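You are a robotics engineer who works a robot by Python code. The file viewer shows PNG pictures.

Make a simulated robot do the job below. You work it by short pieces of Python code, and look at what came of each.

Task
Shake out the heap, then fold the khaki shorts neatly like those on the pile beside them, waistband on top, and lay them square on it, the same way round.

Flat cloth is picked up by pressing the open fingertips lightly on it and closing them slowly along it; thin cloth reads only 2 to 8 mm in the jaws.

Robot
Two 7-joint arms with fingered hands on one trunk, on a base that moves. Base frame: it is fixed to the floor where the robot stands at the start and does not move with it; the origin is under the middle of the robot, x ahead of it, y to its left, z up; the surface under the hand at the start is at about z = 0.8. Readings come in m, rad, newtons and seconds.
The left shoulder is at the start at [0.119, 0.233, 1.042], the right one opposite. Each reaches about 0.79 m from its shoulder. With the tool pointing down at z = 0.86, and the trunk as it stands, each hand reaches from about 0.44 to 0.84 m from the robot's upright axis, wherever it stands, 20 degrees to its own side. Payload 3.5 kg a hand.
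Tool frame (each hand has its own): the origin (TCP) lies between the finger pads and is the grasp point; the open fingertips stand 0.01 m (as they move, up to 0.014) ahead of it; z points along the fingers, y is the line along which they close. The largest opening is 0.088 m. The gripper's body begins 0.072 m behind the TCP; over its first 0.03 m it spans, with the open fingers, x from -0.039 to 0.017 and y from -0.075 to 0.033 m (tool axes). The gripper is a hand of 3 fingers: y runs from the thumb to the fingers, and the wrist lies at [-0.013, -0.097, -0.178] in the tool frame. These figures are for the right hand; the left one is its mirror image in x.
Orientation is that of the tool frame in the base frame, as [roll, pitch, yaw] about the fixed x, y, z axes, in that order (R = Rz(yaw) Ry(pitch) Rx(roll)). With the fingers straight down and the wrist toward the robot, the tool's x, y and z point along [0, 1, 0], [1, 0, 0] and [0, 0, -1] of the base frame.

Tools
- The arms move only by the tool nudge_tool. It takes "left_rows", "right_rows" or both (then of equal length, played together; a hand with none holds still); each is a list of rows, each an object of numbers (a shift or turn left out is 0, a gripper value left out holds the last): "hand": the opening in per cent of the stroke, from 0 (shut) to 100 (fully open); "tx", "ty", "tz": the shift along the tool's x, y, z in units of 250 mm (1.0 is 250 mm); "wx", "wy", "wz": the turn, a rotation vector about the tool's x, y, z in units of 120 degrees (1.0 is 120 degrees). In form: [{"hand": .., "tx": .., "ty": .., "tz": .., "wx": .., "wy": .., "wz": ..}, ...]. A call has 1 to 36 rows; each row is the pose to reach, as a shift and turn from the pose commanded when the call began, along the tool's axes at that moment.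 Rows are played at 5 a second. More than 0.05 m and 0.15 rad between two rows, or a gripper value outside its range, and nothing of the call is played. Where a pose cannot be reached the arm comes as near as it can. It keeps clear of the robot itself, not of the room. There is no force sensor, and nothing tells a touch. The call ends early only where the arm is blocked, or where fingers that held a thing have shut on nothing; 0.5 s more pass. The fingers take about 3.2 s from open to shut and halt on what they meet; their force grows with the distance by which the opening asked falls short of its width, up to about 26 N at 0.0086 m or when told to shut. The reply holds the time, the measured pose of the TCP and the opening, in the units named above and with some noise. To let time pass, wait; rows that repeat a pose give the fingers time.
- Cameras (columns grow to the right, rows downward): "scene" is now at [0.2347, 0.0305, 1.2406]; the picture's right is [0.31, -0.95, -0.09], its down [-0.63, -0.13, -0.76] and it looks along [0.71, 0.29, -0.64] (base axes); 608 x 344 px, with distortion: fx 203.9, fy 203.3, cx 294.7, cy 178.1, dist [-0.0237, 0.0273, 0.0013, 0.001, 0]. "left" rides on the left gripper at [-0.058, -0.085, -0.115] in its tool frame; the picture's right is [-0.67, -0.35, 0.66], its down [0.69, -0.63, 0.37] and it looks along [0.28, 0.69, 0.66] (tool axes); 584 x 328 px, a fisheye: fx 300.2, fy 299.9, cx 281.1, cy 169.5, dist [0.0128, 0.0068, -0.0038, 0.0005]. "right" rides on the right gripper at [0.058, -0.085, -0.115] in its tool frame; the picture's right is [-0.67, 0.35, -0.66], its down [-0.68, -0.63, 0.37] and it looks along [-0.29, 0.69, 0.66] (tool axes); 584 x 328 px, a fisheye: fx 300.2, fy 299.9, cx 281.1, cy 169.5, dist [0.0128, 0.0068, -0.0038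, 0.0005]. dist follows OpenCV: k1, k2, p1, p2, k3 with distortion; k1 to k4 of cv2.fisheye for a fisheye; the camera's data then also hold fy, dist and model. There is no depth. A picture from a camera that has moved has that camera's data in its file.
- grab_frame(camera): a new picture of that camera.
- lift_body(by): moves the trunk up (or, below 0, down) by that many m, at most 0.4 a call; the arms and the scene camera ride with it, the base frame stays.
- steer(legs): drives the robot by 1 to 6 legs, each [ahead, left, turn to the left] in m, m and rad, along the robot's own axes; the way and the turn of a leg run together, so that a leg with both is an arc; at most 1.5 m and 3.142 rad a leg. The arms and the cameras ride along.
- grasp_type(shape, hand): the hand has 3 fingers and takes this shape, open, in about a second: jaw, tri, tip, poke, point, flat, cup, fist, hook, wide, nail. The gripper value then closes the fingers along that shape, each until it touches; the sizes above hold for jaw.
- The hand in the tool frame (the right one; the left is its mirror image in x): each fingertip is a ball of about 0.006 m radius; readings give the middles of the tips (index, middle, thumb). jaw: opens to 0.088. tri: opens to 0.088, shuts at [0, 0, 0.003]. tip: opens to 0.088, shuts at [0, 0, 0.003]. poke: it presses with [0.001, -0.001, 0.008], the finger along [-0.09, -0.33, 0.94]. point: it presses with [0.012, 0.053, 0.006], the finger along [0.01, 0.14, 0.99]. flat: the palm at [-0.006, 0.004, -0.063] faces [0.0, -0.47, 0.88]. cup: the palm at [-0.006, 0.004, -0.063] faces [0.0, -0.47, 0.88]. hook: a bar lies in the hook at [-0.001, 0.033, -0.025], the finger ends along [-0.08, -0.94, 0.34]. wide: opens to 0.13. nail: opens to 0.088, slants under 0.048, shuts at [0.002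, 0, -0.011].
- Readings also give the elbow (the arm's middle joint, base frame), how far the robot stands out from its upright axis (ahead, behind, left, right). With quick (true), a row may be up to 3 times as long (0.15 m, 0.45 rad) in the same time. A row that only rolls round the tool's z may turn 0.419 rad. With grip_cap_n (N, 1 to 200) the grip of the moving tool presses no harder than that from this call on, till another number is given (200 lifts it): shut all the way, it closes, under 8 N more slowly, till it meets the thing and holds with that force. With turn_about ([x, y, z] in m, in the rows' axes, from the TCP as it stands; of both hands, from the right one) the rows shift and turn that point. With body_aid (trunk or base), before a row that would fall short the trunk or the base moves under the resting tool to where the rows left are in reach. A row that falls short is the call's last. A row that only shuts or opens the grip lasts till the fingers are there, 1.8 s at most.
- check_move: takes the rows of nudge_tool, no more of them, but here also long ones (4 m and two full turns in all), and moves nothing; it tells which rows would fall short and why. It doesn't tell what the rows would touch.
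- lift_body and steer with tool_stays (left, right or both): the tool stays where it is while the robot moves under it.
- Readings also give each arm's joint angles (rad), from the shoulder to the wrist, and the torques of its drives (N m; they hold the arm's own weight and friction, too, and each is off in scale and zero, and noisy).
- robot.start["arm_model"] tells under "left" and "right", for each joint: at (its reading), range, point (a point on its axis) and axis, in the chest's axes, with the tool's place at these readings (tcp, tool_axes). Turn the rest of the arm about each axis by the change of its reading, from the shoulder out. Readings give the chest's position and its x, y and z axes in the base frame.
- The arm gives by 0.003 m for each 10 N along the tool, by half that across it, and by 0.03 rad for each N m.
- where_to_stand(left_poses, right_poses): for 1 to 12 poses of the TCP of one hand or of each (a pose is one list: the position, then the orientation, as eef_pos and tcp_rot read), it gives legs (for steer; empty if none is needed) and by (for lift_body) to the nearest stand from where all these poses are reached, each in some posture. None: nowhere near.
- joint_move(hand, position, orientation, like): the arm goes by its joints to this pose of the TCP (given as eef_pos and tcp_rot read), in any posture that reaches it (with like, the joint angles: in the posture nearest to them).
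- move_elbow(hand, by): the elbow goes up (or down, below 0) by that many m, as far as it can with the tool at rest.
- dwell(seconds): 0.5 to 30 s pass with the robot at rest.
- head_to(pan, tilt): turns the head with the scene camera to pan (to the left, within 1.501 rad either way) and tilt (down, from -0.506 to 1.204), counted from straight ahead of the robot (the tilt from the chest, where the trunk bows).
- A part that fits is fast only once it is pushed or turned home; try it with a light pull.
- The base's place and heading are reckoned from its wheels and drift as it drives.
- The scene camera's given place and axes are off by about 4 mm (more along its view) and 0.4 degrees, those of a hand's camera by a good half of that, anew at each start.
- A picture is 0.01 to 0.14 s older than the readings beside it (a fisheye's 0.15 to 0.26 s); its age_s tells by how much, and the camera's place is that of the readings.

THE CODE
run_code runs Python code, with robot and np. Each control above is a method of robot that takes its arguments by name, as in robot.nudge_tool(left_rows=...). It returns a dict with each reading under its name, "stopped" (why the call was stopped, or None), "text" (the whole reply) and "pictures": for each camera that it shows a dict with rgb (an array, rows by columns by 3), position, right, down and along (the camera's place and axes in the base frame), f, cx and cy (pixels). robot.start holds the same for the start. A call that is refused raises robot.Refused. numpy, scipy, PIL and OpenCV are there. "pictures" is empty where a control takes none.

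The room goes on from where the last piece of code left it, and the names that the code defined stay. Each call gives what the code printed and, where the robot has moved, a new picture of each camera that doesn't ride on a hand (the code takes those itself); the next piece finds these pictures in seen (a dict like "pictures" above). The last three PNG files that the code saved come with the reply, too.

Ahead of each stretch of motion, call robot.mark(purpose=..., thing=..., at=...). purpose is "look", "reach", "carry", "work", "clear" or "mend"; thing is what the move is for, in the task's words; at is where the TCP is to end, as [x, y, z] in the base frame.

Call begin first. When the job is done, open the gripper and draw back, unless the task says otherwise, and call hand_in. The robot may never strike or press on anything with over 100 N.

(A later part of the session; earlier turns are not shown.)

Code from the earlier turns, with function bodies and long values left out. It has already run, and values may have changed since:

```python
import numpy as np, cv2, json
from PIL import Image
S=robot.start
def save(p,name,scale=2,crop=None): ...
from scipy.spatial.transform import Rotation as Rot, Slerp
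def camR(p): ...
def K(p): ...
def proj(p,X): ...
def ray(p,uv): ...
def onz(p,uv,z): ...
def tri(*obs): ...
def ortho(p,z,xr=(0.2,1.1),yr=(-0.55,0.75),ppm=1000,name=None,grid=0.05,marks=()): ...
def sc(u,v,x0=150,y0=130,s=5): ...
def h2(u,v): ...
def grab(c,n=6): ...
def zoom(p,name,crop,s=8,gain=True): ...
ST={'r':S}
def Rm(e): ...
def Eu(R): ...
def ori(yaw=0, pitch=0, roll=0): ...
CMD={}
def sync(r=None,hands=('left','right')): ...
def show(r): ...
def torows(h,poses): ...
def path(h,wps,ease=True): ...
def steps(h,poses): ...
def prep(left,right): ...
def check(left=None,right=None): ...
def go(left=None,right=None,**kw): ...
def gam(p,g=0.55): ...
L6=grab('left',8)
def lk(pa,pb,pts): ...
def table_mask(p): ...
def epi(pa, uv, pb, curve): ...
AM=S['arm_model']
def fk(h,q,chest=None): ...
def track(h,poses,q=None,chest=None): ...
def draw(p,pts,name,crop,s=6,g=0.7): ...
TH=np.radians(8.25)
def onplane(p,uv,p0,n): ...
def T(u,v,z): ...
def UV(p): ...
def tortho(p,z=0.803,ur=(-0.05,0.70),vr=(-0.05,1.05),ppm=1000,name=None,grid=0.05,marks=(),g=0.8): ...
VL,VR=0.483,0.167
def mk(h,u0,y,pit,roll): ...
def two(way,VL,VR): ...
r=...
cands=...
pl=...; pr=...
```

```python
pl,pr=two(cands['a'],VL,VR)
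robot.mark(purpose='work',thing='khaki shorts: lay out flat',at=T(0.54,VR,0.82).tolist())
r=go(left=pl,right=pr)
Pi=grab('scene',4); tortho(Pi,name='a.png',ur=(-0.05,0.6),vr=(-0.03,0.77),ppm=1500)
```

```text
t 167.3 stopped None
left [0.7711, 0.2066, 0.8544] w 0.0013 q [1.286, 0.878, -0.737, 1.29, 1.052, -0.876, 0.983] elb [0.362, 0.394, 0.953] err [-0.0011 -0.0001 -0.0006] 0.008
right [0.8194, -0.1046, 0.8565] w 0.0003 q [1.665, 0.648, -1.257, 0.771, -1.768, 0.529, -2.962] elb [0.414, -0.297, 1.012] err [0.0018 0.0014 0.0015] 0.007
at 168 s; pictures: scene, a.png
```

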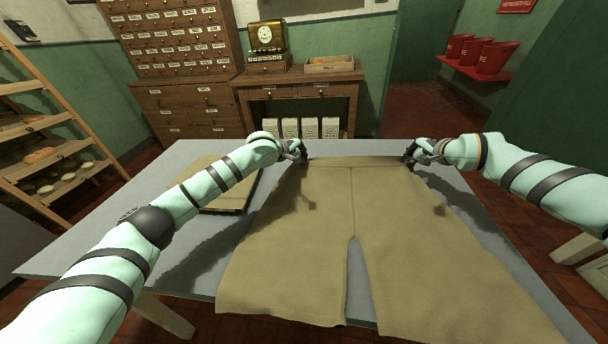

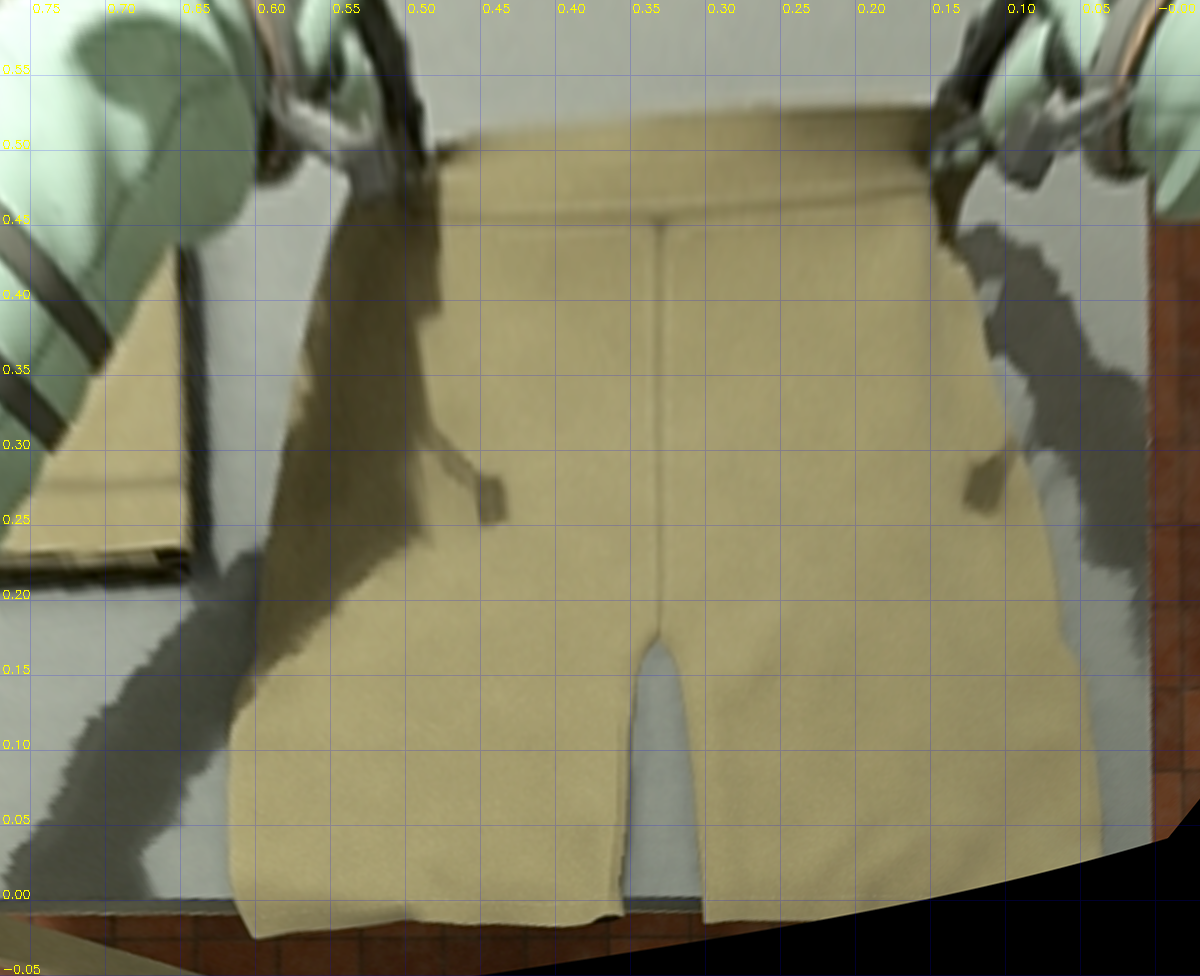

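```python
def drive(legs,**kw):
    r=robot.steer(legs=legs,**kw); ST['r']=r; sync(r); show(r); print(r['robot x, y, heading'],r['stands out']); 
    if r['stopped']: print(r['text'][:500])
    return r
robot.mark(purpose='work',thing='khaki shorts: lay out flat',at=T(0.535,VR,0.855).tolist())
r=drive([[0.102,0.015,0]])
Pi=grab('scene',4); tortho(Pi,name='a.png',ur=(-0.05,0.7),vr=(-0.03,0.77),ppm=1400)
print(UV(CMD['left'][0]),UV(CMD['right'][0]))
```

```text
t 169.8 stopped None
left [0.8734, 0.2193, 0.855] w 0.0013 q [1.285, 0.88, -0.737, 1.293, 1.049, -0.876, 0.986] elb [0.465, 0.408, 0.953] err [0. 0. 0.] 0.0
right [0.9208, -0.0919, 0.8573] w 0.0003 q [1.665, 0.651, -1.262, 0.78, -1.777, 0.525, -2.946] elb [0.515, -0.284, 1.012] err [0. 0. 0.] 0.0
[0.1026, 0.0149, -0.001] [0.85, 0.24, 0.47, 0.36]
[0.53191752 0.48095094] [0.53417209 0.16616987]
at 170 s; pictures: scene, a.png
```

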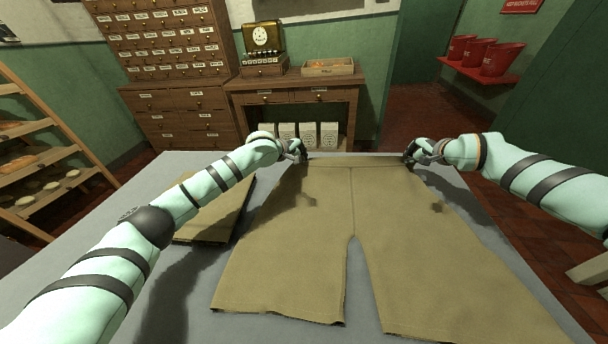

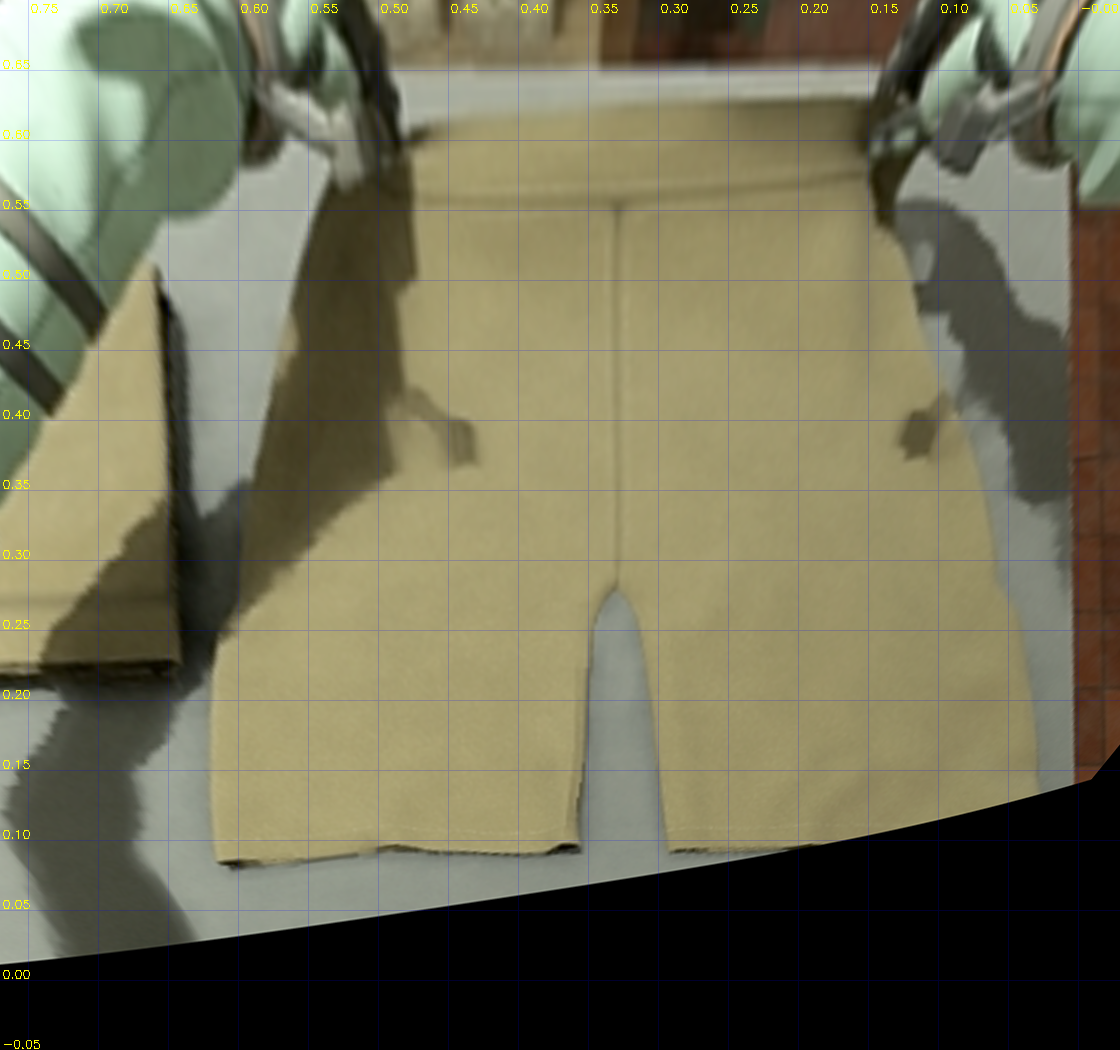

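```python
def rel(h,s):
    V=UV(CMD[h][0])[1]; y=0 if h=='left' else 8
    return path(h,[(4,T(0.542,V,0.822),ori(y,24,s*15),0),(10,T(0.545,V-s*0.002,0.823),None,48),(14,T(0.548,V-s*0.045,0.845),None,55),(18,T(0.52,V-s*0.06,0.92),ori(y,22,s*15),60)],ease=False)
pl,pr=rel('left',-1),rel('right',1)
r=check(left=pl,right=pr)
if 'every row' in r['text']:
    robot.mark(purpose='clear',thing='khaki shorts: let go of the waistband',at=pr[-1][0].tolist())
    r=go(left=pl,right=pr)
    Pi=grab('scene',4); tortho(Pi,name='a.png',ur=(-0.05,0.7),vr=(-0.03,0.77),ppm=1400)
    Rh=grab('right',3); Lh=grab('left',3); save(gam(Rh,0.7),'b.png',2); save(gam(Lh,0.7),'c.png',2)
```

```text
{'left': (np.float64(0.0266), 0.018), 'right': (np.float64(0.0265), 0.024)}
every row is in reach
left fingertips at the last pose, as now bent (base frame): [[0.857, 0.27, 0.921], [0.862, 0.283, 0.918], [0.851, 0.278, 0.918]]
right fingertips at the last pose, as now bent (base frame): [[0.92, -0.146, 0.92], [0.919, -0.162, 0.918], [0.91, -0.151, 0.919]]
t 176.9 stopped None
left [0.8535, 0.2761, 0.921] w 0.0525 q [1.286, 1.08, -0.688, 1.419, 1.216, -0.922, 0.939] elb [0.44, 0.452, 0.988] err [ 0.0005 -0.0009  0.001 ] 0.005
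right [0.9148, -0.1535, 0.9197] w 0.0512 q [1.794, 0.883, -1.471, 0.986, -1.726, 0.478, -2.744] elb [0.498, -0.337, 1.067] err [-0.0006 -0.0002 -0.0003] 0.006
at 177 s; pictures: scene, a.png, b.png, c.png
```

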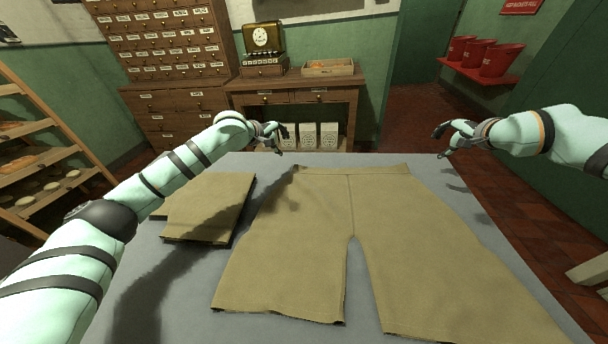

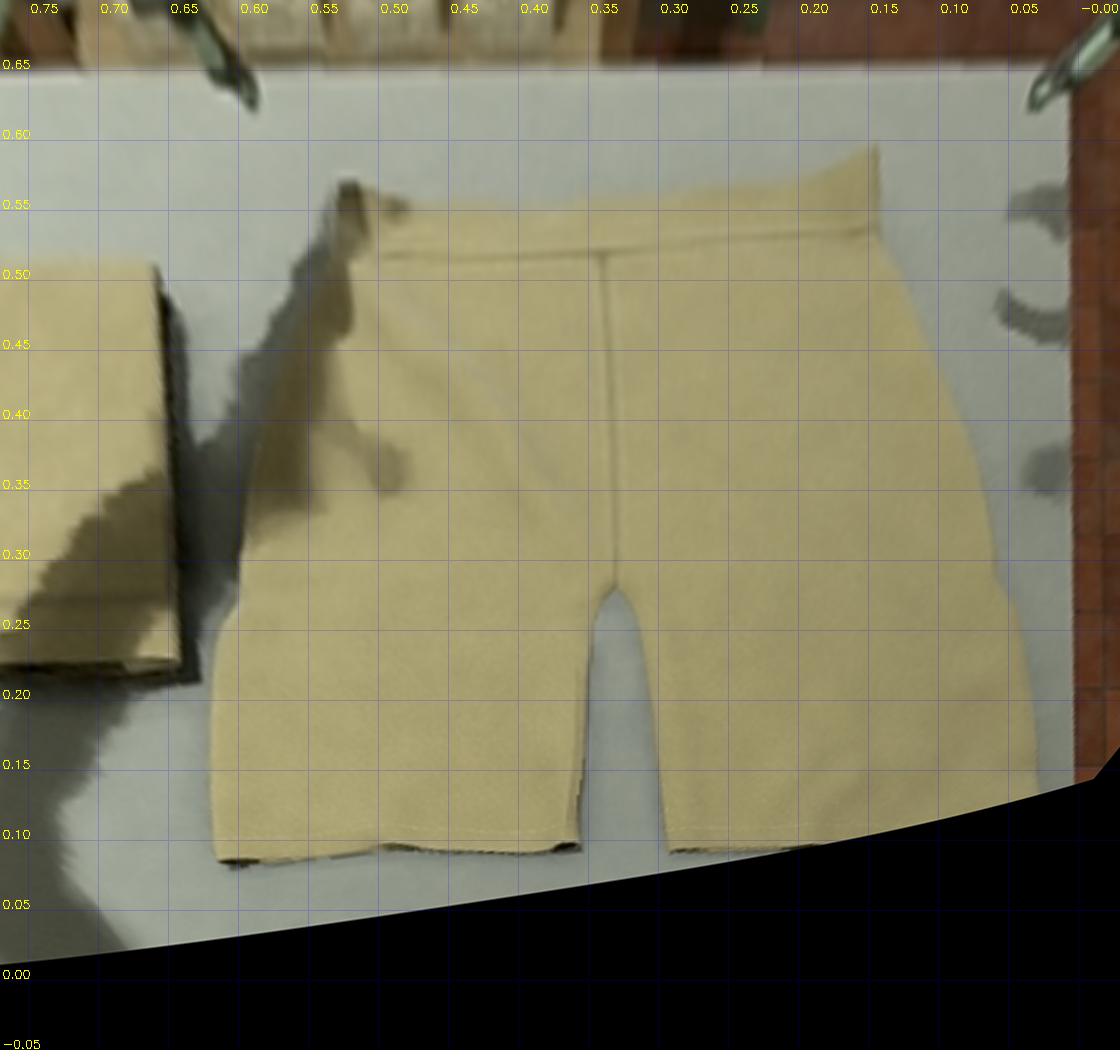

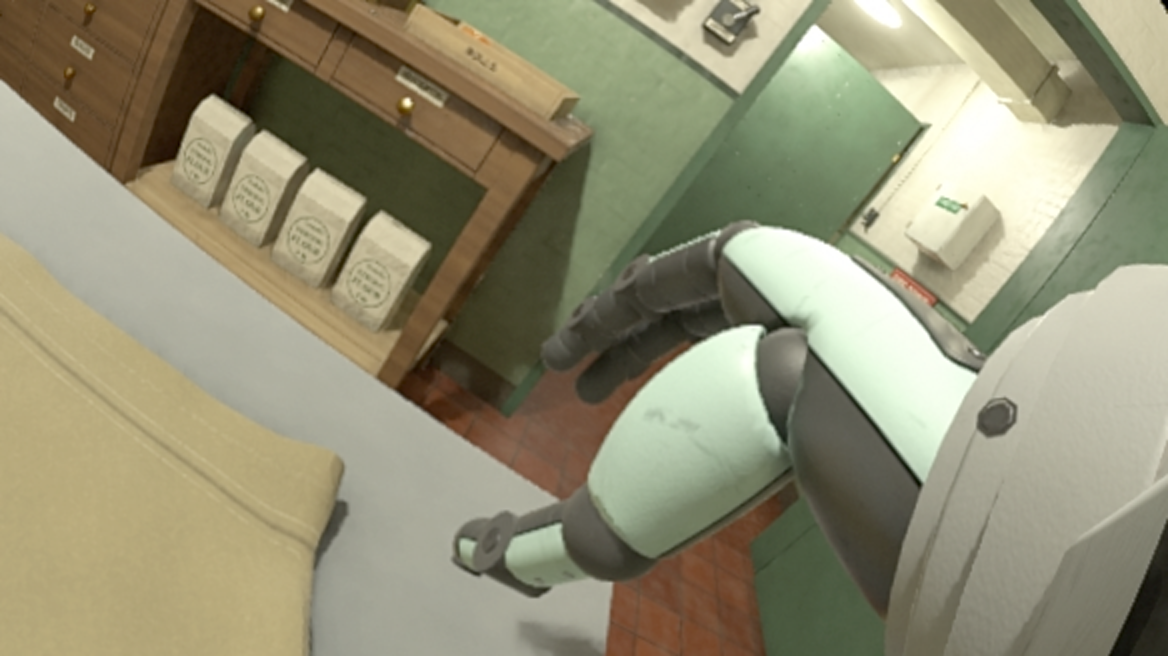

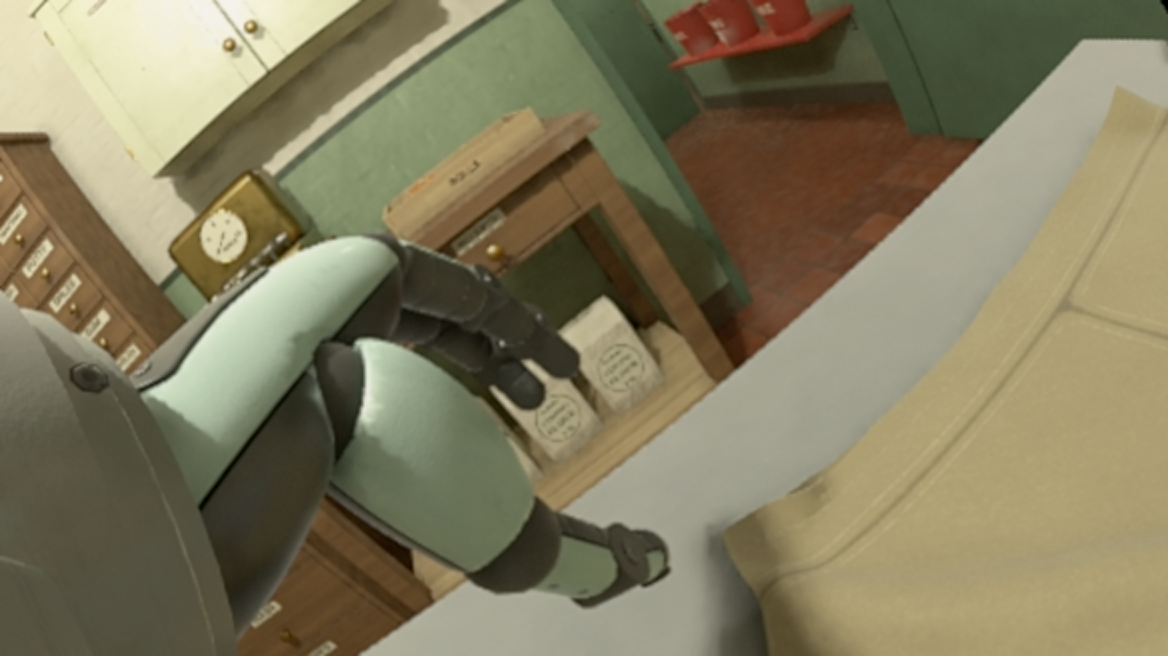

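```python
def Rz(a): return Rot.from_euler('z',a).as_matrix()
def base_now():
    x,y,th=ST['r']['robot x, y, heading']; return np.array([x,y,0.]),th
def stand(u,v,th_deg): return T(u,v,0),TH+np.radians(th_deg)
def virt(p,R,st):
    b,th=st; b0,th0=base_now(); M=Rz(th0-th); return b0+M@(np.asarray(p)-b), M@R
def tori(yaw,pit=0,roll=0): return ori(yaw+np.degrees(TH),pit,roll)
def brief(t): return [l[:190] for l in t.split('\n') if 'fingertips' not in l]
b,th=base_now(); print(UV(b),np.degrees(th-TH))
def test_fold(s0,s1,yl0,yr0,yl1,yr1,pl1=10):
    dv=(UV(s1[0])-UV(s0[0]))[1]
    Lw=[(6,virt(T(0.54,0.165,0.88),tori(yl0),s0)),(12,virt(T(0.54,0.165,0.809),tori(yl0),s0)),(17,virt(T(0.54,0.34-dv/2,0.89),tori((yl0+yl1)/2,pl1/2),s0)),(22,virt(T(0.535,0.505,0.83),tori(yl1,pl1),s1))]
    Rw=[(6,virt(T(0.2,0.05,0.93),tori(yr0),s0)),(12,virt(T(0.125,0.065,0.809),tori(yr0),s0)),(17,virt(T(0.125,0.325-dv/2,1.0),tori((yr0+yr1)/2),s0)),(22,virt(T(0.12,0.585,0.83),tori(yr1),s1))]
    pl=path('left',[(k,a,b,60) for k,(a,b) in Lw],ease=False); pr=path('right',[(k,a,b,60) for k,(a,b) in Rw],ease=False)
    return brief(robot.check_move(left_rows=torows('left',pl),right_rows=torows('right',pr))['text'])
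for u,v,t in [(-0.27,0.39,-8),(-0.28,0.33,-20),(-0.28,0.36,-25),(-0.30,0.33,-25),(-0.28,0.30,-15)]:
    print(u,v,t,test_fold(stand(u,v,t),stand(u,v+0.27,t),-55,35,-60,45))
```

```text
[-0.26033463  0.38928465] -8.307295779513083
-0.27 0.39 -8 ['left hand would fall short: row 3, 4, 5, 6, 7, 8, 9, 10, 11, 12, 13, 14, 15, 16, 17, 18, 19, 20, 21, 22 (row 3: the arm is stretched; short by 0.009 m and 0.017 rad; no clear posture reaches', 'right hand would fall short: row 4, 5, 6, 7, 8, 9, 10, 14, 15, 16 (row 4: joint 7 at its end (1 is at the shoulder); short by 0.039 m and 0.087 rad; another posture of the arm reaches the la']
-0.28 0.33 -20 ['left hand would fall short: row 4, 5, 6, 7, 8, 9, 10, 11, 12, 13, 14, 15, 16, 17, 18, 19, 20, 21, 22 (row 4: the arm is stretched; short by 0.004 m and 0.017 rad; the last pose is in reach w', 'right hand would fall short: row 5, 6, 7, 8 (row 5: joint 7 at its end (1 is at the shoulder); short by 0.008 m and 0.035 rad; another posture of the arm reaches the last pose; with body_aid']
-0.28 0.36 -25 ['left hand would fall short: row 5, 6, 7, 8, 9, 10, 11, 12, 13, 14, 15, 16, 17, 18, 19 (row 5: the arm is stretched; short by 0.015 m and 0.105 rad; another posture of the arm reaches the las', 'right hand would fall short: row 4, 5, 6, 7, 8, 9, 10 (row 4: joint 7 at its end (1 is at the shoulder); short by 0.009 m and 0.035 rad; another posture of the arm reaches the last pose; wit']
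-0.3 0.33 -25 ['left hand would fall short: row 4, 5, 6, 7, 8, 9, 10, 11, 12, 13, 14, 15, 16, 17, 18, 19, 20, 21, 22 (row 4: the arm is stretched; short by 0.004 m and 0.017 rad; the last pose is in reach w', 'right hand would fall short: row 5, 6, 7, 8, 9 (row 5: joint 7 at its end (1 is at the shoulder); short by 0.026 m and 0.122 rad; another posture of the arm reaches the last pose; with body_']
-0.28 0.3 -15 ['left hand would fall short: row 4, 5, 6, 7, 8, 9, 10, 11, 12, 13, 14, 15, 16, 17, 18, 19, 20, 21, 22 (row 4: the arm is stretched; short by 0.01 m and 0.035 rad; the last pose is in reach wi']
at 177 s; pictures: scene
```

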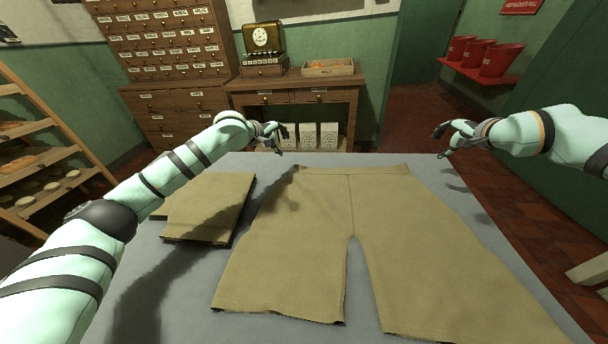

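```python
for uv in ([542,0],[545,30],[547,62]):
    d=ray(L6,uv)[0]; print([ (L6['position']+d*(y-L6['position'][1])/d[1]).round(3).tolist() for y in (-0.08,-0.12,-0.16)])
# batched FK/IK in the robot frame
CH=(np.array(S['chest position']),np.array(S['chest axes']).T)
def rodb(a,t):
    Kx=np.array([[0,-a[2],a[1]],[a[2],0,-a[0]],[-a[1],a[0],0]]); return np.eye(3)+np.sin(t)[:,None,None]*Kx+(1-np.cos(t))[:,None,None]*(Kx@Kx)
def fkb(h,Q,ch=CH):
    m=AM[h]; N=len(Q); R=np.tile(ch[1],(N,1,1)); t=np.tile(ch[0],(N,1)); pts=[];axs=[]
    for i in range(7):
        a=np.array(m['axis'][i]); a/=np.linalg.norm(a); p=np.array(m['point'][i])
        pts.append(R@p+t); axs.append(R@a); Ri=rodb(a,Q[:,i]-m['at'][i])
        t=t+np.einsum('nij,nj->ni',R,p-Ri@p); R=R@Ri
    return R@np.array(m['tcp'])+t+[0.004,0,-0.003],R@np.array(m['tool_axes']).T,np.stack(pts,1),np.stack(axs,1)
def ikb(h,P,Rr,Q0,it=50,ch=CH):
    lo,hi=np.array(AM[h]['range']).T; Q=Q0.copy(); mid=(lo+hi)/2; hr=(hi-lo)/2
    for k in range(it):
        p,R,pts,ax=fkb(h,Q,ch)
        e=np.c_[P-p,0.3*Rot.from_matrix(Rr@R.transpose(0,2,1)).as_rotvec()]
        J=np.concatenate([np.cross(ax,p[:,None]-pts).transpose(0,2,1),0.3*ax.transpose(0,2,1)],1)
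        Ji=J.transpose(0,2,1)@np.linalg.inv(J@J.transpose(0,2,1)+1e-4*np.eye(6))
        g=-((Q-mid)/hr)**7*0.15*(k<it-8)
        dq=np.einsum('nij,nj->ni',Ji,e)+g-np.einsum('nij,nj->ni',Ji@J,g)
        dq*=np.minimum(1,0.25/np.abs(dq).max(1))[:,None]; Q=np.clip(Q+dq,lo,hi)
    marg=np.minimum(Q-lo,hi-Q).min(1); err=np.linalg.norm(e,axis=1)
    return Q,np.where(err<0.002,marg,-err),pts
QN={'left':np.array([1.281,1.543,-0.728,2.313,1.681,-1.637,1.648]),'right':np.array([1.8,1.4,-0.8,2.1,-2.0,1.5,-1.9])}
def mapyaw(h,pts,yaws,pit=0,roll=0):
    P=np.array([[x,y,0.81] for x,y in pts for w in yaws]); Rr=np.array([ori(w,pit,roll) for _ in pts for w in yaws])
    Q,mg,_=ikb(h,P,Rr,np.tile(QN[h],(len(P),1)))
    print(h,'yaw',yaws,'pit',pit,'roll',roll)
    for p,row in zip(pts,mg.reshape(len(pts),-1)): print(p,' '.join('%5.2f'%v for v in row))
mapyaw('left',[(0.70,0.2),(0.73,0.2),(0.76,0.2),(0.79,0.2),(0.76,0.1),(0.76,0.3),(0.79,0.3),(0.45,0.2),(0.45,0),(0.40,0.0)],[-90,-70,-50,-30,-10,10,30,50,70])
mapyaw('right',[(0.48,-0.1),(0.44,-0.1),(0.40,-0.1),(0.44,0.0),(0.44,0.08),(0.40,0.08),(0.70,-0.2),(0.73,-0.2),(0.76,-0.2),(0.79,-0.2),(0.76,-0.1)],[-50,-30,-10,10,30,50,70,90,110])
```

```text
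[[0.219, -0.08, 0.604], [0.197, -0.12, 0.566], [0.176, -0.16, 0.528]]
[[0.218, -0.08, 0.537], [0.197, -0.12, 0.491], [0.175, -0.16, 0.446]]
[[0.216, -0.08, 0.449], [0.194, -0.12, 0.395], [0.173, -0.16, 0.34]]
left yaw [-90, -70, -50, -30, -10, 10, 30, 50, 70] pit 0 roll 0
(0.7, 0.2) -0.01  0.78  1.05  1.22  1.12  1.10  1.08  0.68  0.36
(0.73, 0.2) -0.03  0.16  0.81  1.04  1.16  1.18  1.11  0.84  0.58
(0.76, 0.2) -0.06 -0.03  0.30  0.77  0.93  0.96  0.86  0.60 -0.02
(0.79, 0.2) -0.09 -0.06 -0.03  0.16  0.59  0.64  0.46 -0.01 -0.05
(0.76, 0.1) -0.06 -0.03  0.29  0.72  0.84  0.81  0.61 -0.01 -0.04
(0.76, 0.3) -0.08 -0.05 -0.02  0.60  0.85  0.94  0.90  0.72 -0.00
(0.79, 0.3) -0.11 -0.08 -0.05 -0.02  0.45  0.61  0.53 -0.01 -0.03
(0.45, 0.2)  0.46  0.32  0.20  0.09  0.02  0.01  0.06 -0.06 -0.06
(0.45, 0)  0.54  0.41  0.32  0.28  0.30  0.17  0.00  0.05  0.00
(0.4, 0.0)  0.35  0.23  0.15  0.13  0.16 -0.01 -0.01  0.02  0.00
right yaw [-50, -30, -10, 10, 30, 50, 70, 90, 110] pit 0 roll 0
(0.48, -0.1)  0.45  0.33  0.24  0.15  0.21  0.29 -0.08 -0.31 -0.48
(0.44, -0.1)  0.32  0.20  0.11  0.06  0.07  0.14  0.11 -0.26 -0.43
(0.4, -0.1)  0.21  0.09 -0.01 -0.03 -0.04 -0.00  0.10 -0.21 -0.39
(0.44, 0.0)  0.62  0.48  0.35  0.27  0.19  0.28  0.37 -0.15 -0.36
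(0.44, 0.08)  0.53  0.60  0.56  0.43  0.33  0.39  0.54 -0.10 -0.33
(0.4, 0.08)  0.51  0.57  0.52  0.41  0.28  0.29  0.40  0.02 -0.26
(0.7, -0.2)  0.62  0.58  0.60  0.48 -0.06 -0.30 -0.59 -0.71 -0.86
(0.73, -0.2)  0.66  0.64  0.70  0.33 -0.12 -0.39 -0.60 -0.70 -0.88
(0.76, -0.2)  0.60  0.72  0.62  0.13 -0.19 -0.46 -0.59 -0.73 -0.86
(0.79, -0.2) -0.02  0.47  0.39 -0.05 -0.31 -0.46 -0.59 -0.75 -0.86
(0.76, -0.1) -0.01  0.62  0.68  0.29 -0.12 -0.40 -0.51 -0.69 -0.81
at 177 s; pictures: none, as the robot has not moved
```

```python
def test_fold(s0,s1,yl0=0,yr0=8,yl1=0,yr1=-8,rl1=-40,rr1=-15,pl1=0):
    Lw=[(6,virt(T(0.53,0.2,0.90),tori(yl0),s0)),(12,virt(T(0.535,0.165,0.809),tori(yl0),s0)),(17,virt(T(0.53,0.195,0.88),tori(yl0,0,-10),s0)),(24,virt(T(0.535,0.505,0.83),tori(yl1,pl1,rl1),s1))]
    Rw=[(7,virt(T(0.17,0.05,0.93),tori(yr0),s0)),(12,virt(T(0.135,0.055,0.809),tori(yr0),s0)),(17,virt(T(0.135,0.16,0.97),tori(yr0),s0)),(24,virt(T(0.13,0.595,0.83),tori(yr1,0,rr1),s1))]
    pl=path('left',[(k,a,b,60) for k,(a,b) in Lw],ease=False); pr=path('right',[(k,a,b,60) for k,(a,b) in Rw],ease=False)
    return brief(robot.check_move(left_rows=torows('left',pl),right_rows=torows('right',pr))['text'])
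for s0,s1 in [((-0.255,0.33,-28),(-0.25,0.69,-32)),((-0.255,0.33,-28),(-0.25,0.76,-32)),((-0.255,0.29,-24),(-0.25,0.70,-26))]:
    for kw in (dict(),dict(yl0=-15,yr0=-10,yl1=-15,yr1=-25,rr1=0),dict(yl0=-10,yr0=0,yl1=-20,yr1=10,rr1=0,pl1=10)):
        print(s0,s1,kw,test_fold(stand(*s0),stand(*s1),**kw))
```

```text
(-0.255, 0.33, -28) (-0.25, 0.69, -32) {} ['every row is in reach']
(-0.255, 0.33, -28) (-0.25, 0.69, -32) {'yl0': -15, 'yr0': -10, 'yl1': -15, 'yr1': -25, 'rr1': 0} ['every row is in reach']
(-0.255, 0.33, -28) (-0.25, 0.69, -32) {'yl0': -10, 'yr0': 0, 'yl1': -20, 'yr1': 10, 'rr1': 0, 'pl1': 10} ['every row is in reach']
(-0.255, 0.33, -28) (-0.25, 0.76, -32) {} ['every row is in reach']
(-0.255, 0.33, -28) (-0.25, 0.76, -32) {'yl0': -15, 'yr0': -10, 'yl1': -15, 'yr1': -25, 'rr1': 0} ['every row is in reach']
(-0.255, 0.33, -28) (-0.25, 0.76, -32) {'yl0': -10, 'yr0': 0, 'yl1': -20, 'yr1': 10, 'rr1': 0, 'pl1': 10} ['every row is in reach']
(-0.255, 0.29, -24) (-0.25, 0.7, -26) {} ['every row is in reach']
(-0.255, 0.29, -24) (-0.25, 0.7, -26) {'yl0': -15, 'yr0': -10, 'yl1': -15, 'yr1': -25, 'rr1': 0} ['every row is in reach']
(-0.255, 0.29, -24) (-0.25, 0.7, -26) {'yl0': -10, 'yr0': 0, 'yl1': -20, 'yr1': 10, 'rr1': 0, 'pl1': 10} ['every row is in reach']
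at 177 s; pictures: scene
```

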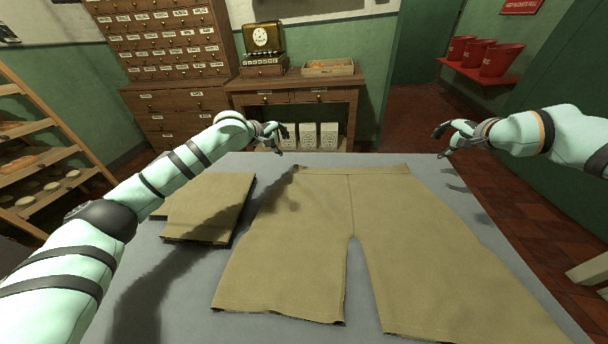

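```python
def leg_to(st):
    b,th=st; b0,th0=base_now(); d=(Rz(-th0)@(b-b0))[:2]; f=th-th0
    if abs(f)>1e-4:
        V=np.array([[np.sin(f),-(1-np.cos(f))],[1-np.cos(f),np.sin(f)]])/f; d=np.linalg.solve(V,d)
    return [round(float(d[0]),4),round(float(d[1]),4),round(float(f),4)]
robot.mark(purpose='reach',thing='right waistband corner and right hem corner of the khaki shorts',at=T(0.535,0.165,0.81).tolist())
lg=leg_to(stand(-0.257,0.32,-26)); print(lg)
r=drive([lg]); b,th=base_now(); print(UV(b),np.degrees(th-TH))
robot.mark(purpose='look',thing='khaki shorts',at=CMD['left'][0].tolist())
r=robot.head_to(pan=0.42,tilt=0.70); ST['r']=r
Pj=grab('scene',6); tortho(Pj,name='a.png',ur=(-0.05,0.7),vr=(-0.05,1.05),ppm=1150)
```

```text
[0.0237, -0.0655, -0.3088]
t 178.7 stopped None
left [0.9109, -0.0377, 0.9208] w 0.0525 q [1.285, 1.079, -0.686, 1.419, 1.218, -0.918, 0.939] elb [0.572, 0.259, 0.9879] err [0. 0. 0.] 0.0
right [0.8366, -0.4647, 0.9192] w 0.0512 q [1.794, 0.883, -1.471, 0.986, -1.726, 0.478, -2.744] elb [0.384, -0.51, 1.066] err [0. 0. 0.] 0.0
[0.1179, -0.0533, -0.315] [0.86, 0.26, 0.51, 0.42]
[-0.25488019  0.31958064] -26.29817054662093
at 180 s; pictures: scene, a.png
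```

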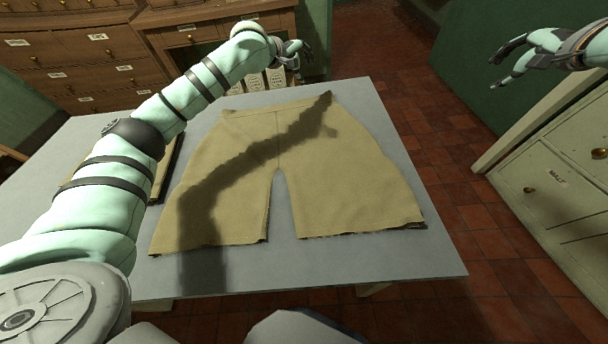

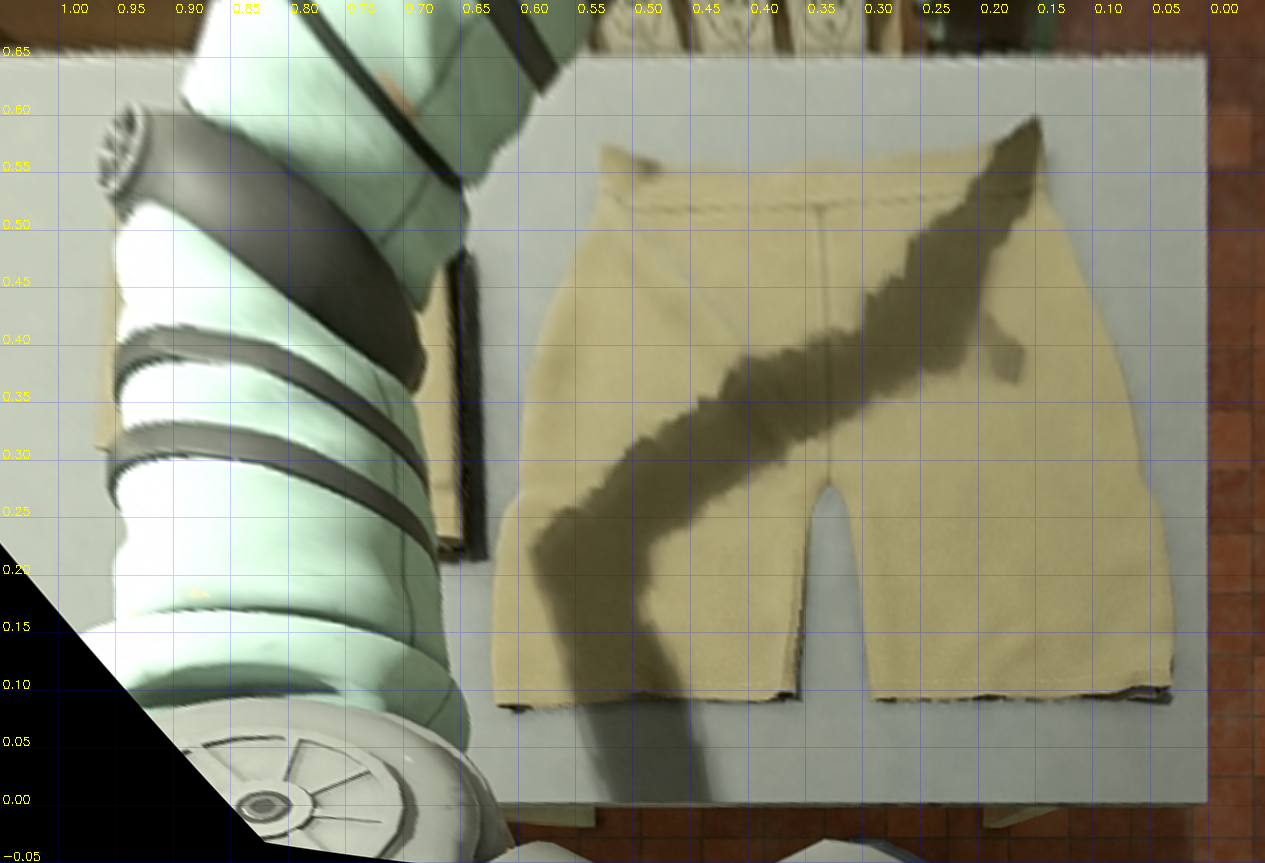

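```python
pl=path('left',[(12,T(0.548,0.168,0.875),tori(-5),62)])
pr=path('right',[(9,T(0.27,-0.03,0.93),tori(0,8,5),60),(15,T(0.143,0.05,0.87),tori(0),60)])
r=check(left=pl,right=pr)
if 'every row' in r['text']:
    robot.mark(purpose='reach',thing='right waistband corner and right hem corner of the khaki shorts',at=T(0.143,0.048,0.808).tolist())
    r=go(left=pl,right=pr)
    Lk=grab('left',4); Rk=grab('right',4); Pk=grab('scene',4)
    a=tortho(Lk,ur=(0.47,0.65),vr=(0.08,0.26),ppm=3300,grid=0.02); b=tortho(Rk,ur=(0.05,0.23),vr=(-0.02,0.16),ppm=3300,grid=0.02)
    Image.fromarray(np.hstack([a,b[:a.shape[0]]]) if a.shape[0]<=b.shape[0] else np.hstack([a[:b.shape[0]],b])).save('a.png')
    save(gam(Lk,0.7),'b.png',2); save(gam(Rk,0.7),'c.png',2)
```

```text
{'left': (np.float64(0.0065), 0.056), 'right': (np.float64(0.032), 0.048)}
every row is in reach
left fingertips at the last pose, as now bent (base frame): [[0.967, -0.091, 0.872], [0.967, -0.076, 0.871], [0.902, -0.09, 0.873]]
right fingertips at the last pose, as now bent (base frame): [[0.58, -0.253, 0.867], [0.582, -0.267, 0.867], [0.516, -0.267, 0.868]]
t 183.9 stopped None
left [0.9346, -0.0872, 0.8752] w 0.0538 q [1.681, 0.599, -0.887, 0.693, 1.215, -1.496, 1.243] elb [0.6, 0.086, 1.024] err [0.0004 0.0009 0.0002] 0.005
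right [0.5491, -0.2622, 0.8694] w 0.0512 q [2.105, 1.101, -1.724, 2.295, -2.429, 1.154, -2.021] elb [0.335, -0.531, 1.152] err [-0.0012  0.0008 -0.0006] 0.006
at 184 s; pictures: scene, a.png, b.png, c.png
```

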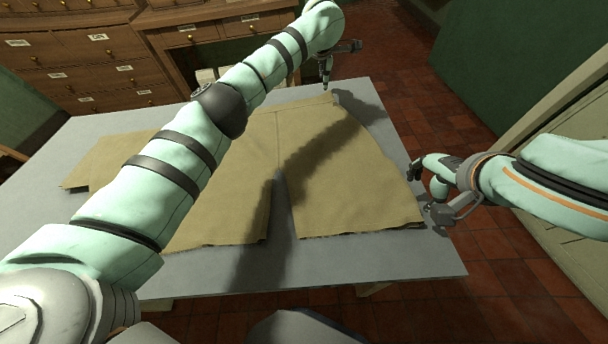

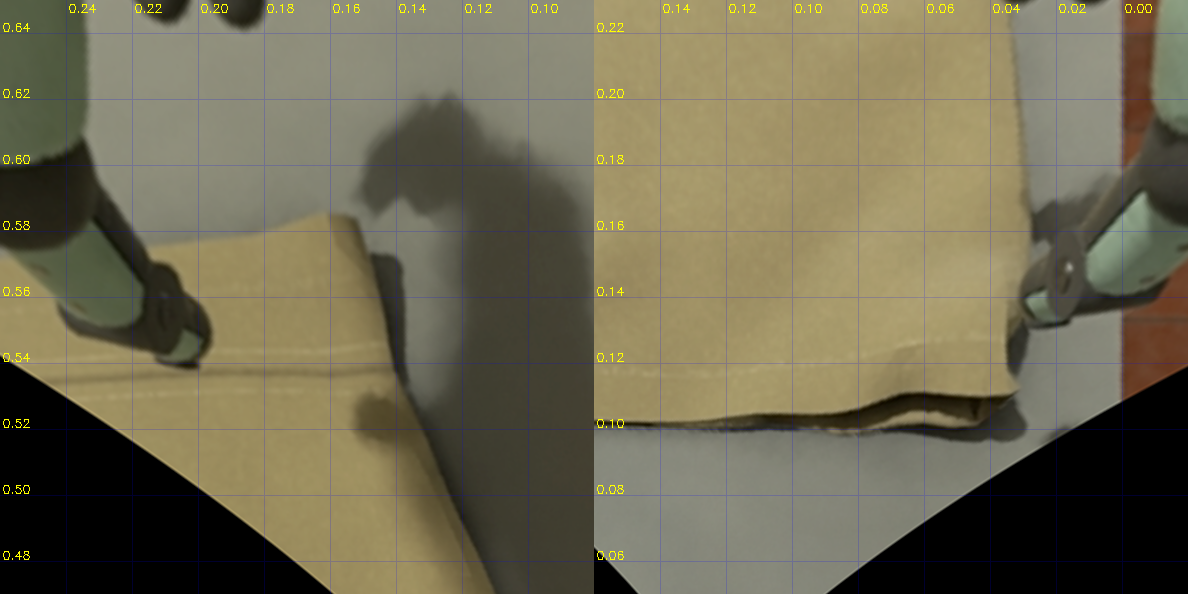

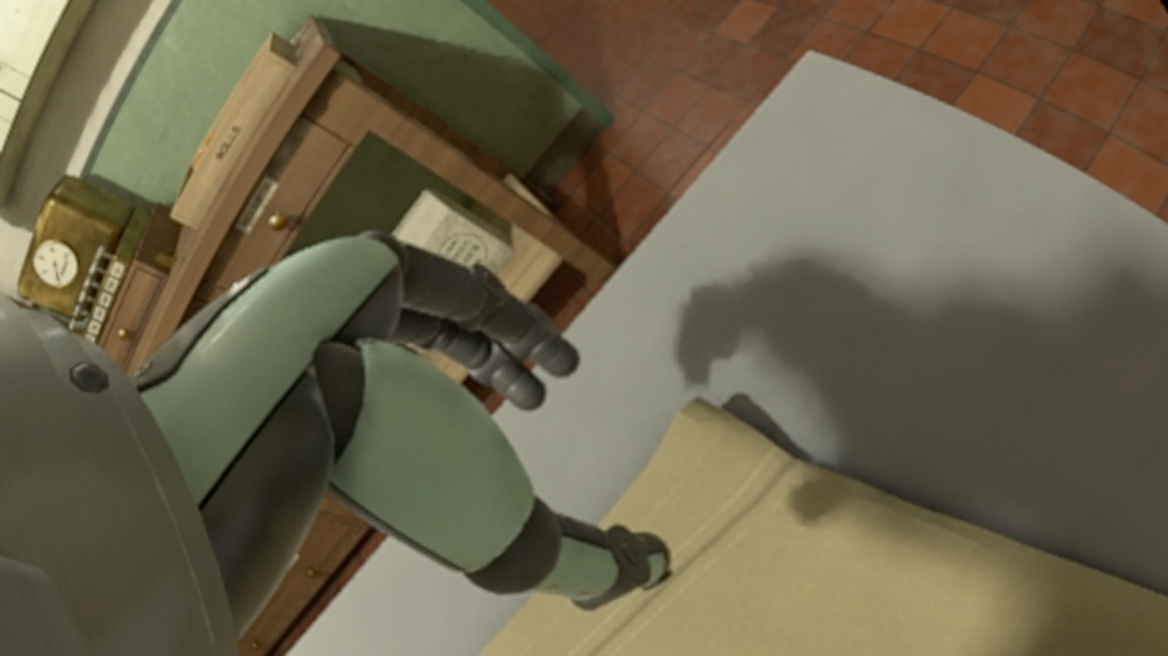

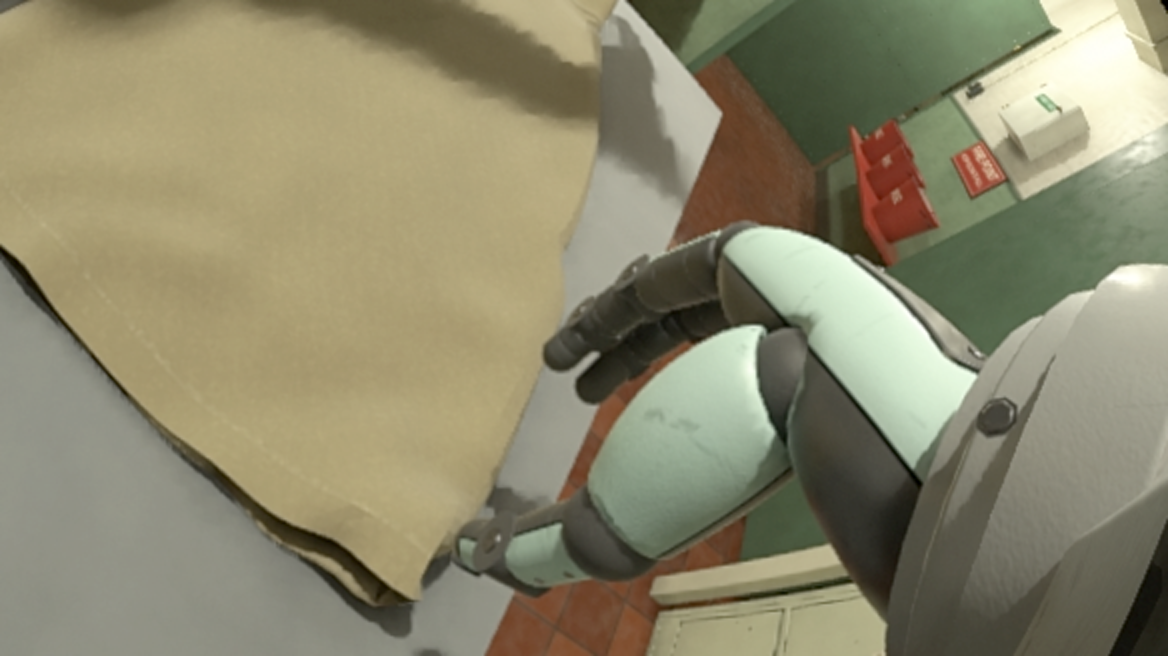

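```python
sync()
pl=path('left',[(5,T(0.555,0.163,0.8085),tori(-5),62)])
pr=path('right',[(5,T(0.148,0.049,0.808),tori(0),62)])
r=go(left=pl,right=pr); print(r['left_joint torques'],r['right_joint torques'])
Lk1=grab('left',2); Rk1=grab('right',2)
pl=path('left',[(12,T(0.544,0.163,0.8075),None,0),(13,None,None,0)],ease=False)
pr=path('right',[(12,T(0.148,0.049,0.8065),None,0),(13,None,None,0)],ease=False)
r=go(left=pl,right=pr); print(r['left_fingertips'],r['right_fingertips'])
Lk2=grab('left',2); Rk2=grab('right',2)
Image.fromarray(np.hstack([zoom(gam(p,0.6),None,(200,130,380,320),3) for p in (Lk1,Lk2)])).save('a.png')
Image.fromarray(np.hstack([zoom(gam(p,0.6),None,(180,130,360,320),3) for p in (Rk1,Rk2)])).save('b.png')
```

```text
t 185.4 stopped None
left [0.9411, -0.0928, 0.8112] w 0.053 q [1.635, 0.494, -0.911, 0.503, 1.122, -1.276, 1.145] elb [0.5921, 0.061, 1.0] err [-0.0008 -0.0008  0.0027] 0.007
right [0.5548, -0.2634, 0.8107] w 0.0528 q [1.965, 1.021, -1.777, 2.243, -2.63, 1.136, -1.936] elb [0.357, -0.527, 1.114] err [-0.0006 -0.0001  0.0027] 0.005
[14.1, 3.15, 2.03, 0.91, 0.16, -0.11, -0.1] [8.1, 1.77, 2.6, -0.03, 0.34, 0.11, -0.08]
t 189.5 stopped None
left [0.9307, -0.0944, 0.8101] w 0.007 q [1.587, 0.55, -0.911, 0.674, 1.115, -1.353, 1.253] elb [0.595, 0.082, 0.991] err [-0.0003 -0.0008  0.0026] 0.008
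right [0.5559, -0.2627, 0.8102] w 0.0068 q [1.962, 1.021, -1.775, 2.244, -2.637, 1.134, -1.932] elb [0.357, -0.527, 1.113] err [0.0005 0.0006 0.0037] 0.007
[[-0.0048, 0.0091, 0.0022], [0.0104, 0.0078, 0.0022], [-0.0001, -0.0016, -0.0015]] [[0.0049, 0.0089, 0.0029], [-0.0083, 0.0076, 0.0019], [0.0014, -0.0037, 0.0001]]
at 189 s; pictures: scene, a.png, b.png
```

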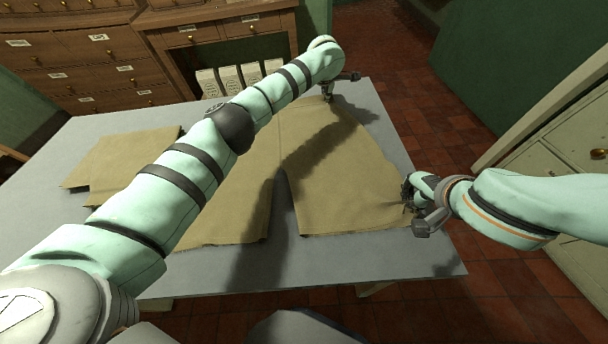

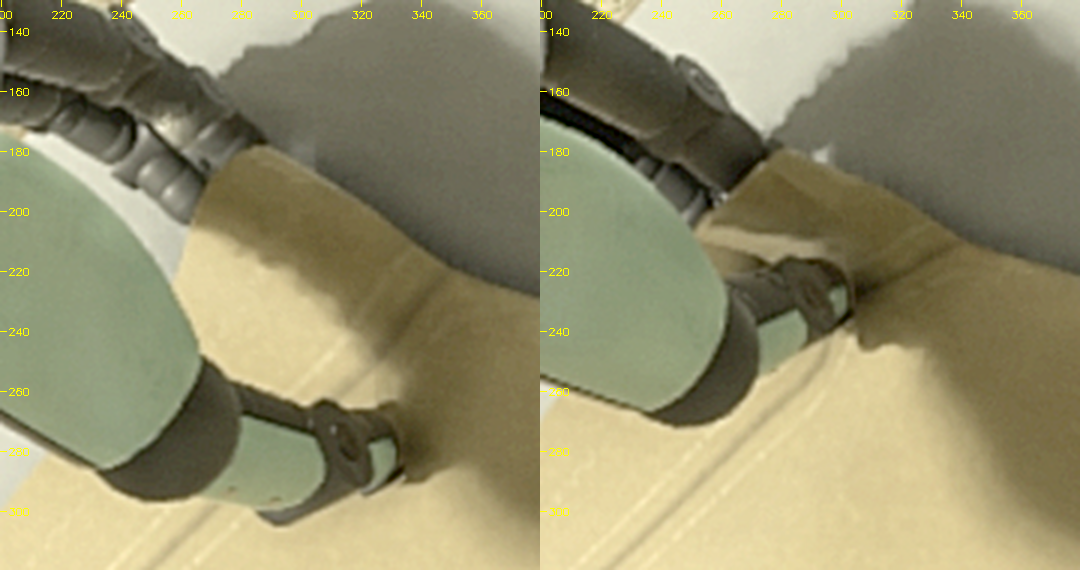

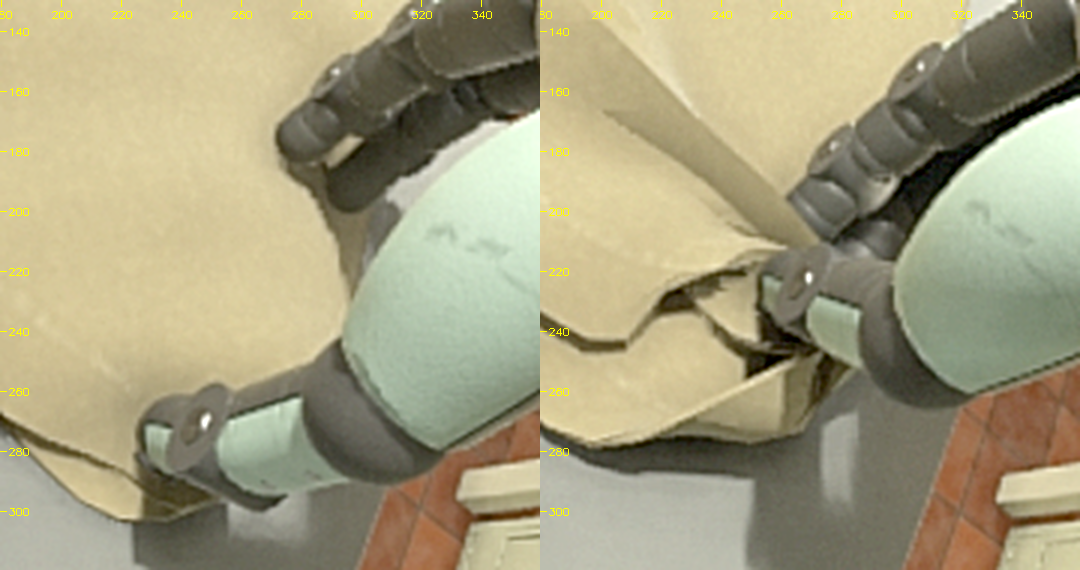

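```python
A_l,A_r=T(0.543,0.187,0.868),T(0.150,0.165,0.985)
RL1,RR1=tori(-5,0,-12),tori(0,0,0)
b0,th0=base_now()
th1=th0+np.radians(-4); Bl=T(0.541,0.487,0.868)
b1=Bl-Rz(th1-th0)@(A_l-b0); b1[2]=0; S1=(b1,th1)
Br=b1+Rz(th1-th0)@(A_r-b0); print('stand',UV(b1),np.degrees(th1-TH),'right after',UV(Br),np.linalg.norm(A_l-A_r))
El=virt(T(0.538,0.512,0.828),tori(-8,0,-45),S1); Er=virt(T(0.138,0.602,0.828),tori(-10,0,-15),S1)
pl=path('left',[(3,T(0.544,0.168,0.835),None,0),(9,A_l,RL1,0),(18,El[0],El[1],0)],ease=False)
pr=path('right',[(3,T(0.148,0.065,0.875),None,0),(9,A_r,RR1,0),(18,Er[0],Er[1],0)],ease=False)
r=check(left=pl,right=pr)
```

```text
stand [-0.24559051  0.67489377] -30.183578987594764 right after [0.14742269 0.49246789] 0.41063609193542655
{'left': (np.float64(0.0103), 0.064), 'right': (np.float64(0.0375), 0.031)}
every row is in reach
left fingertips at the last pose, as now bent (base frame): [[0.928, -0.052, 0.828], [0.926, -0.041, 0.819], [0.916, -0.046, 0.828]]
right fingertips at the last pose, as now bent (base frame): [[0.518, -0.039, 0.823], [0.517, -0.052, 0.827], [0.505, -0.043, 0.827]]
at 189 s; pictures: scene
```

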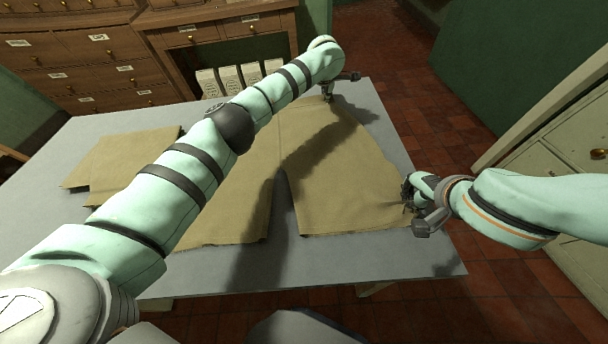

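```python
robot.mark(purpose='work',thing='khaki shorts: fold the right half over the left',at=T(0.138,0.602,0.828).tolist())
pl=path('left',[(3,T(0.544,0.168,0.835),None,0),(9,A_l,RL1,0)])
pr=path('right',[(3,T(0.148,0.065,0.875),None,0),(9,A_r,RR1,0)])
r=go(left=pl,right=pr); print(r['left_fingertips'],r['right_fingertips'])
Lk=grab('left',2); Rk=grab('right',2); Pk=grab('scene',3)
save(gam(Lk,0.7),'b.png',2); save(gam(Rk,0.7),'c.png',2); zoom(gam(Pk,0.7),'a.png',(140,50,480,290),3)
```

```text
t 192.4 stopped None
left [0.9265, -0.0704, 0.8664] w 0.0044 q [1.527, 0.778, -0.819, 0.993, 1.276, -1.398, 1.344] elb [0.601, 0.154, 0.999] err [-0.     -0.0004 -0.0016] 0.002
right [0.5413, -0.1478, 0.9843] w 0.0047 q [2.416, 0.836, -1.531, 2.126, -2.08, 1.372, -2.065] elb [0.364, -0.442, 1.227] err [ 0.0005  0.0004 -0.0007] 0.005
[[-0.0048, 0.0091, 0.0022], [0.0077, 0.0077, 0.002], [-0.0011, -0.0029, 0.0005]] [[0.0039, 0.0097, 0.0027], [-0.0077, 0.0069, 0.002], [0.0014, -0.0039, 0.0012]]
at 193 s; pictures: scene, b.png, c.png, a.png
```

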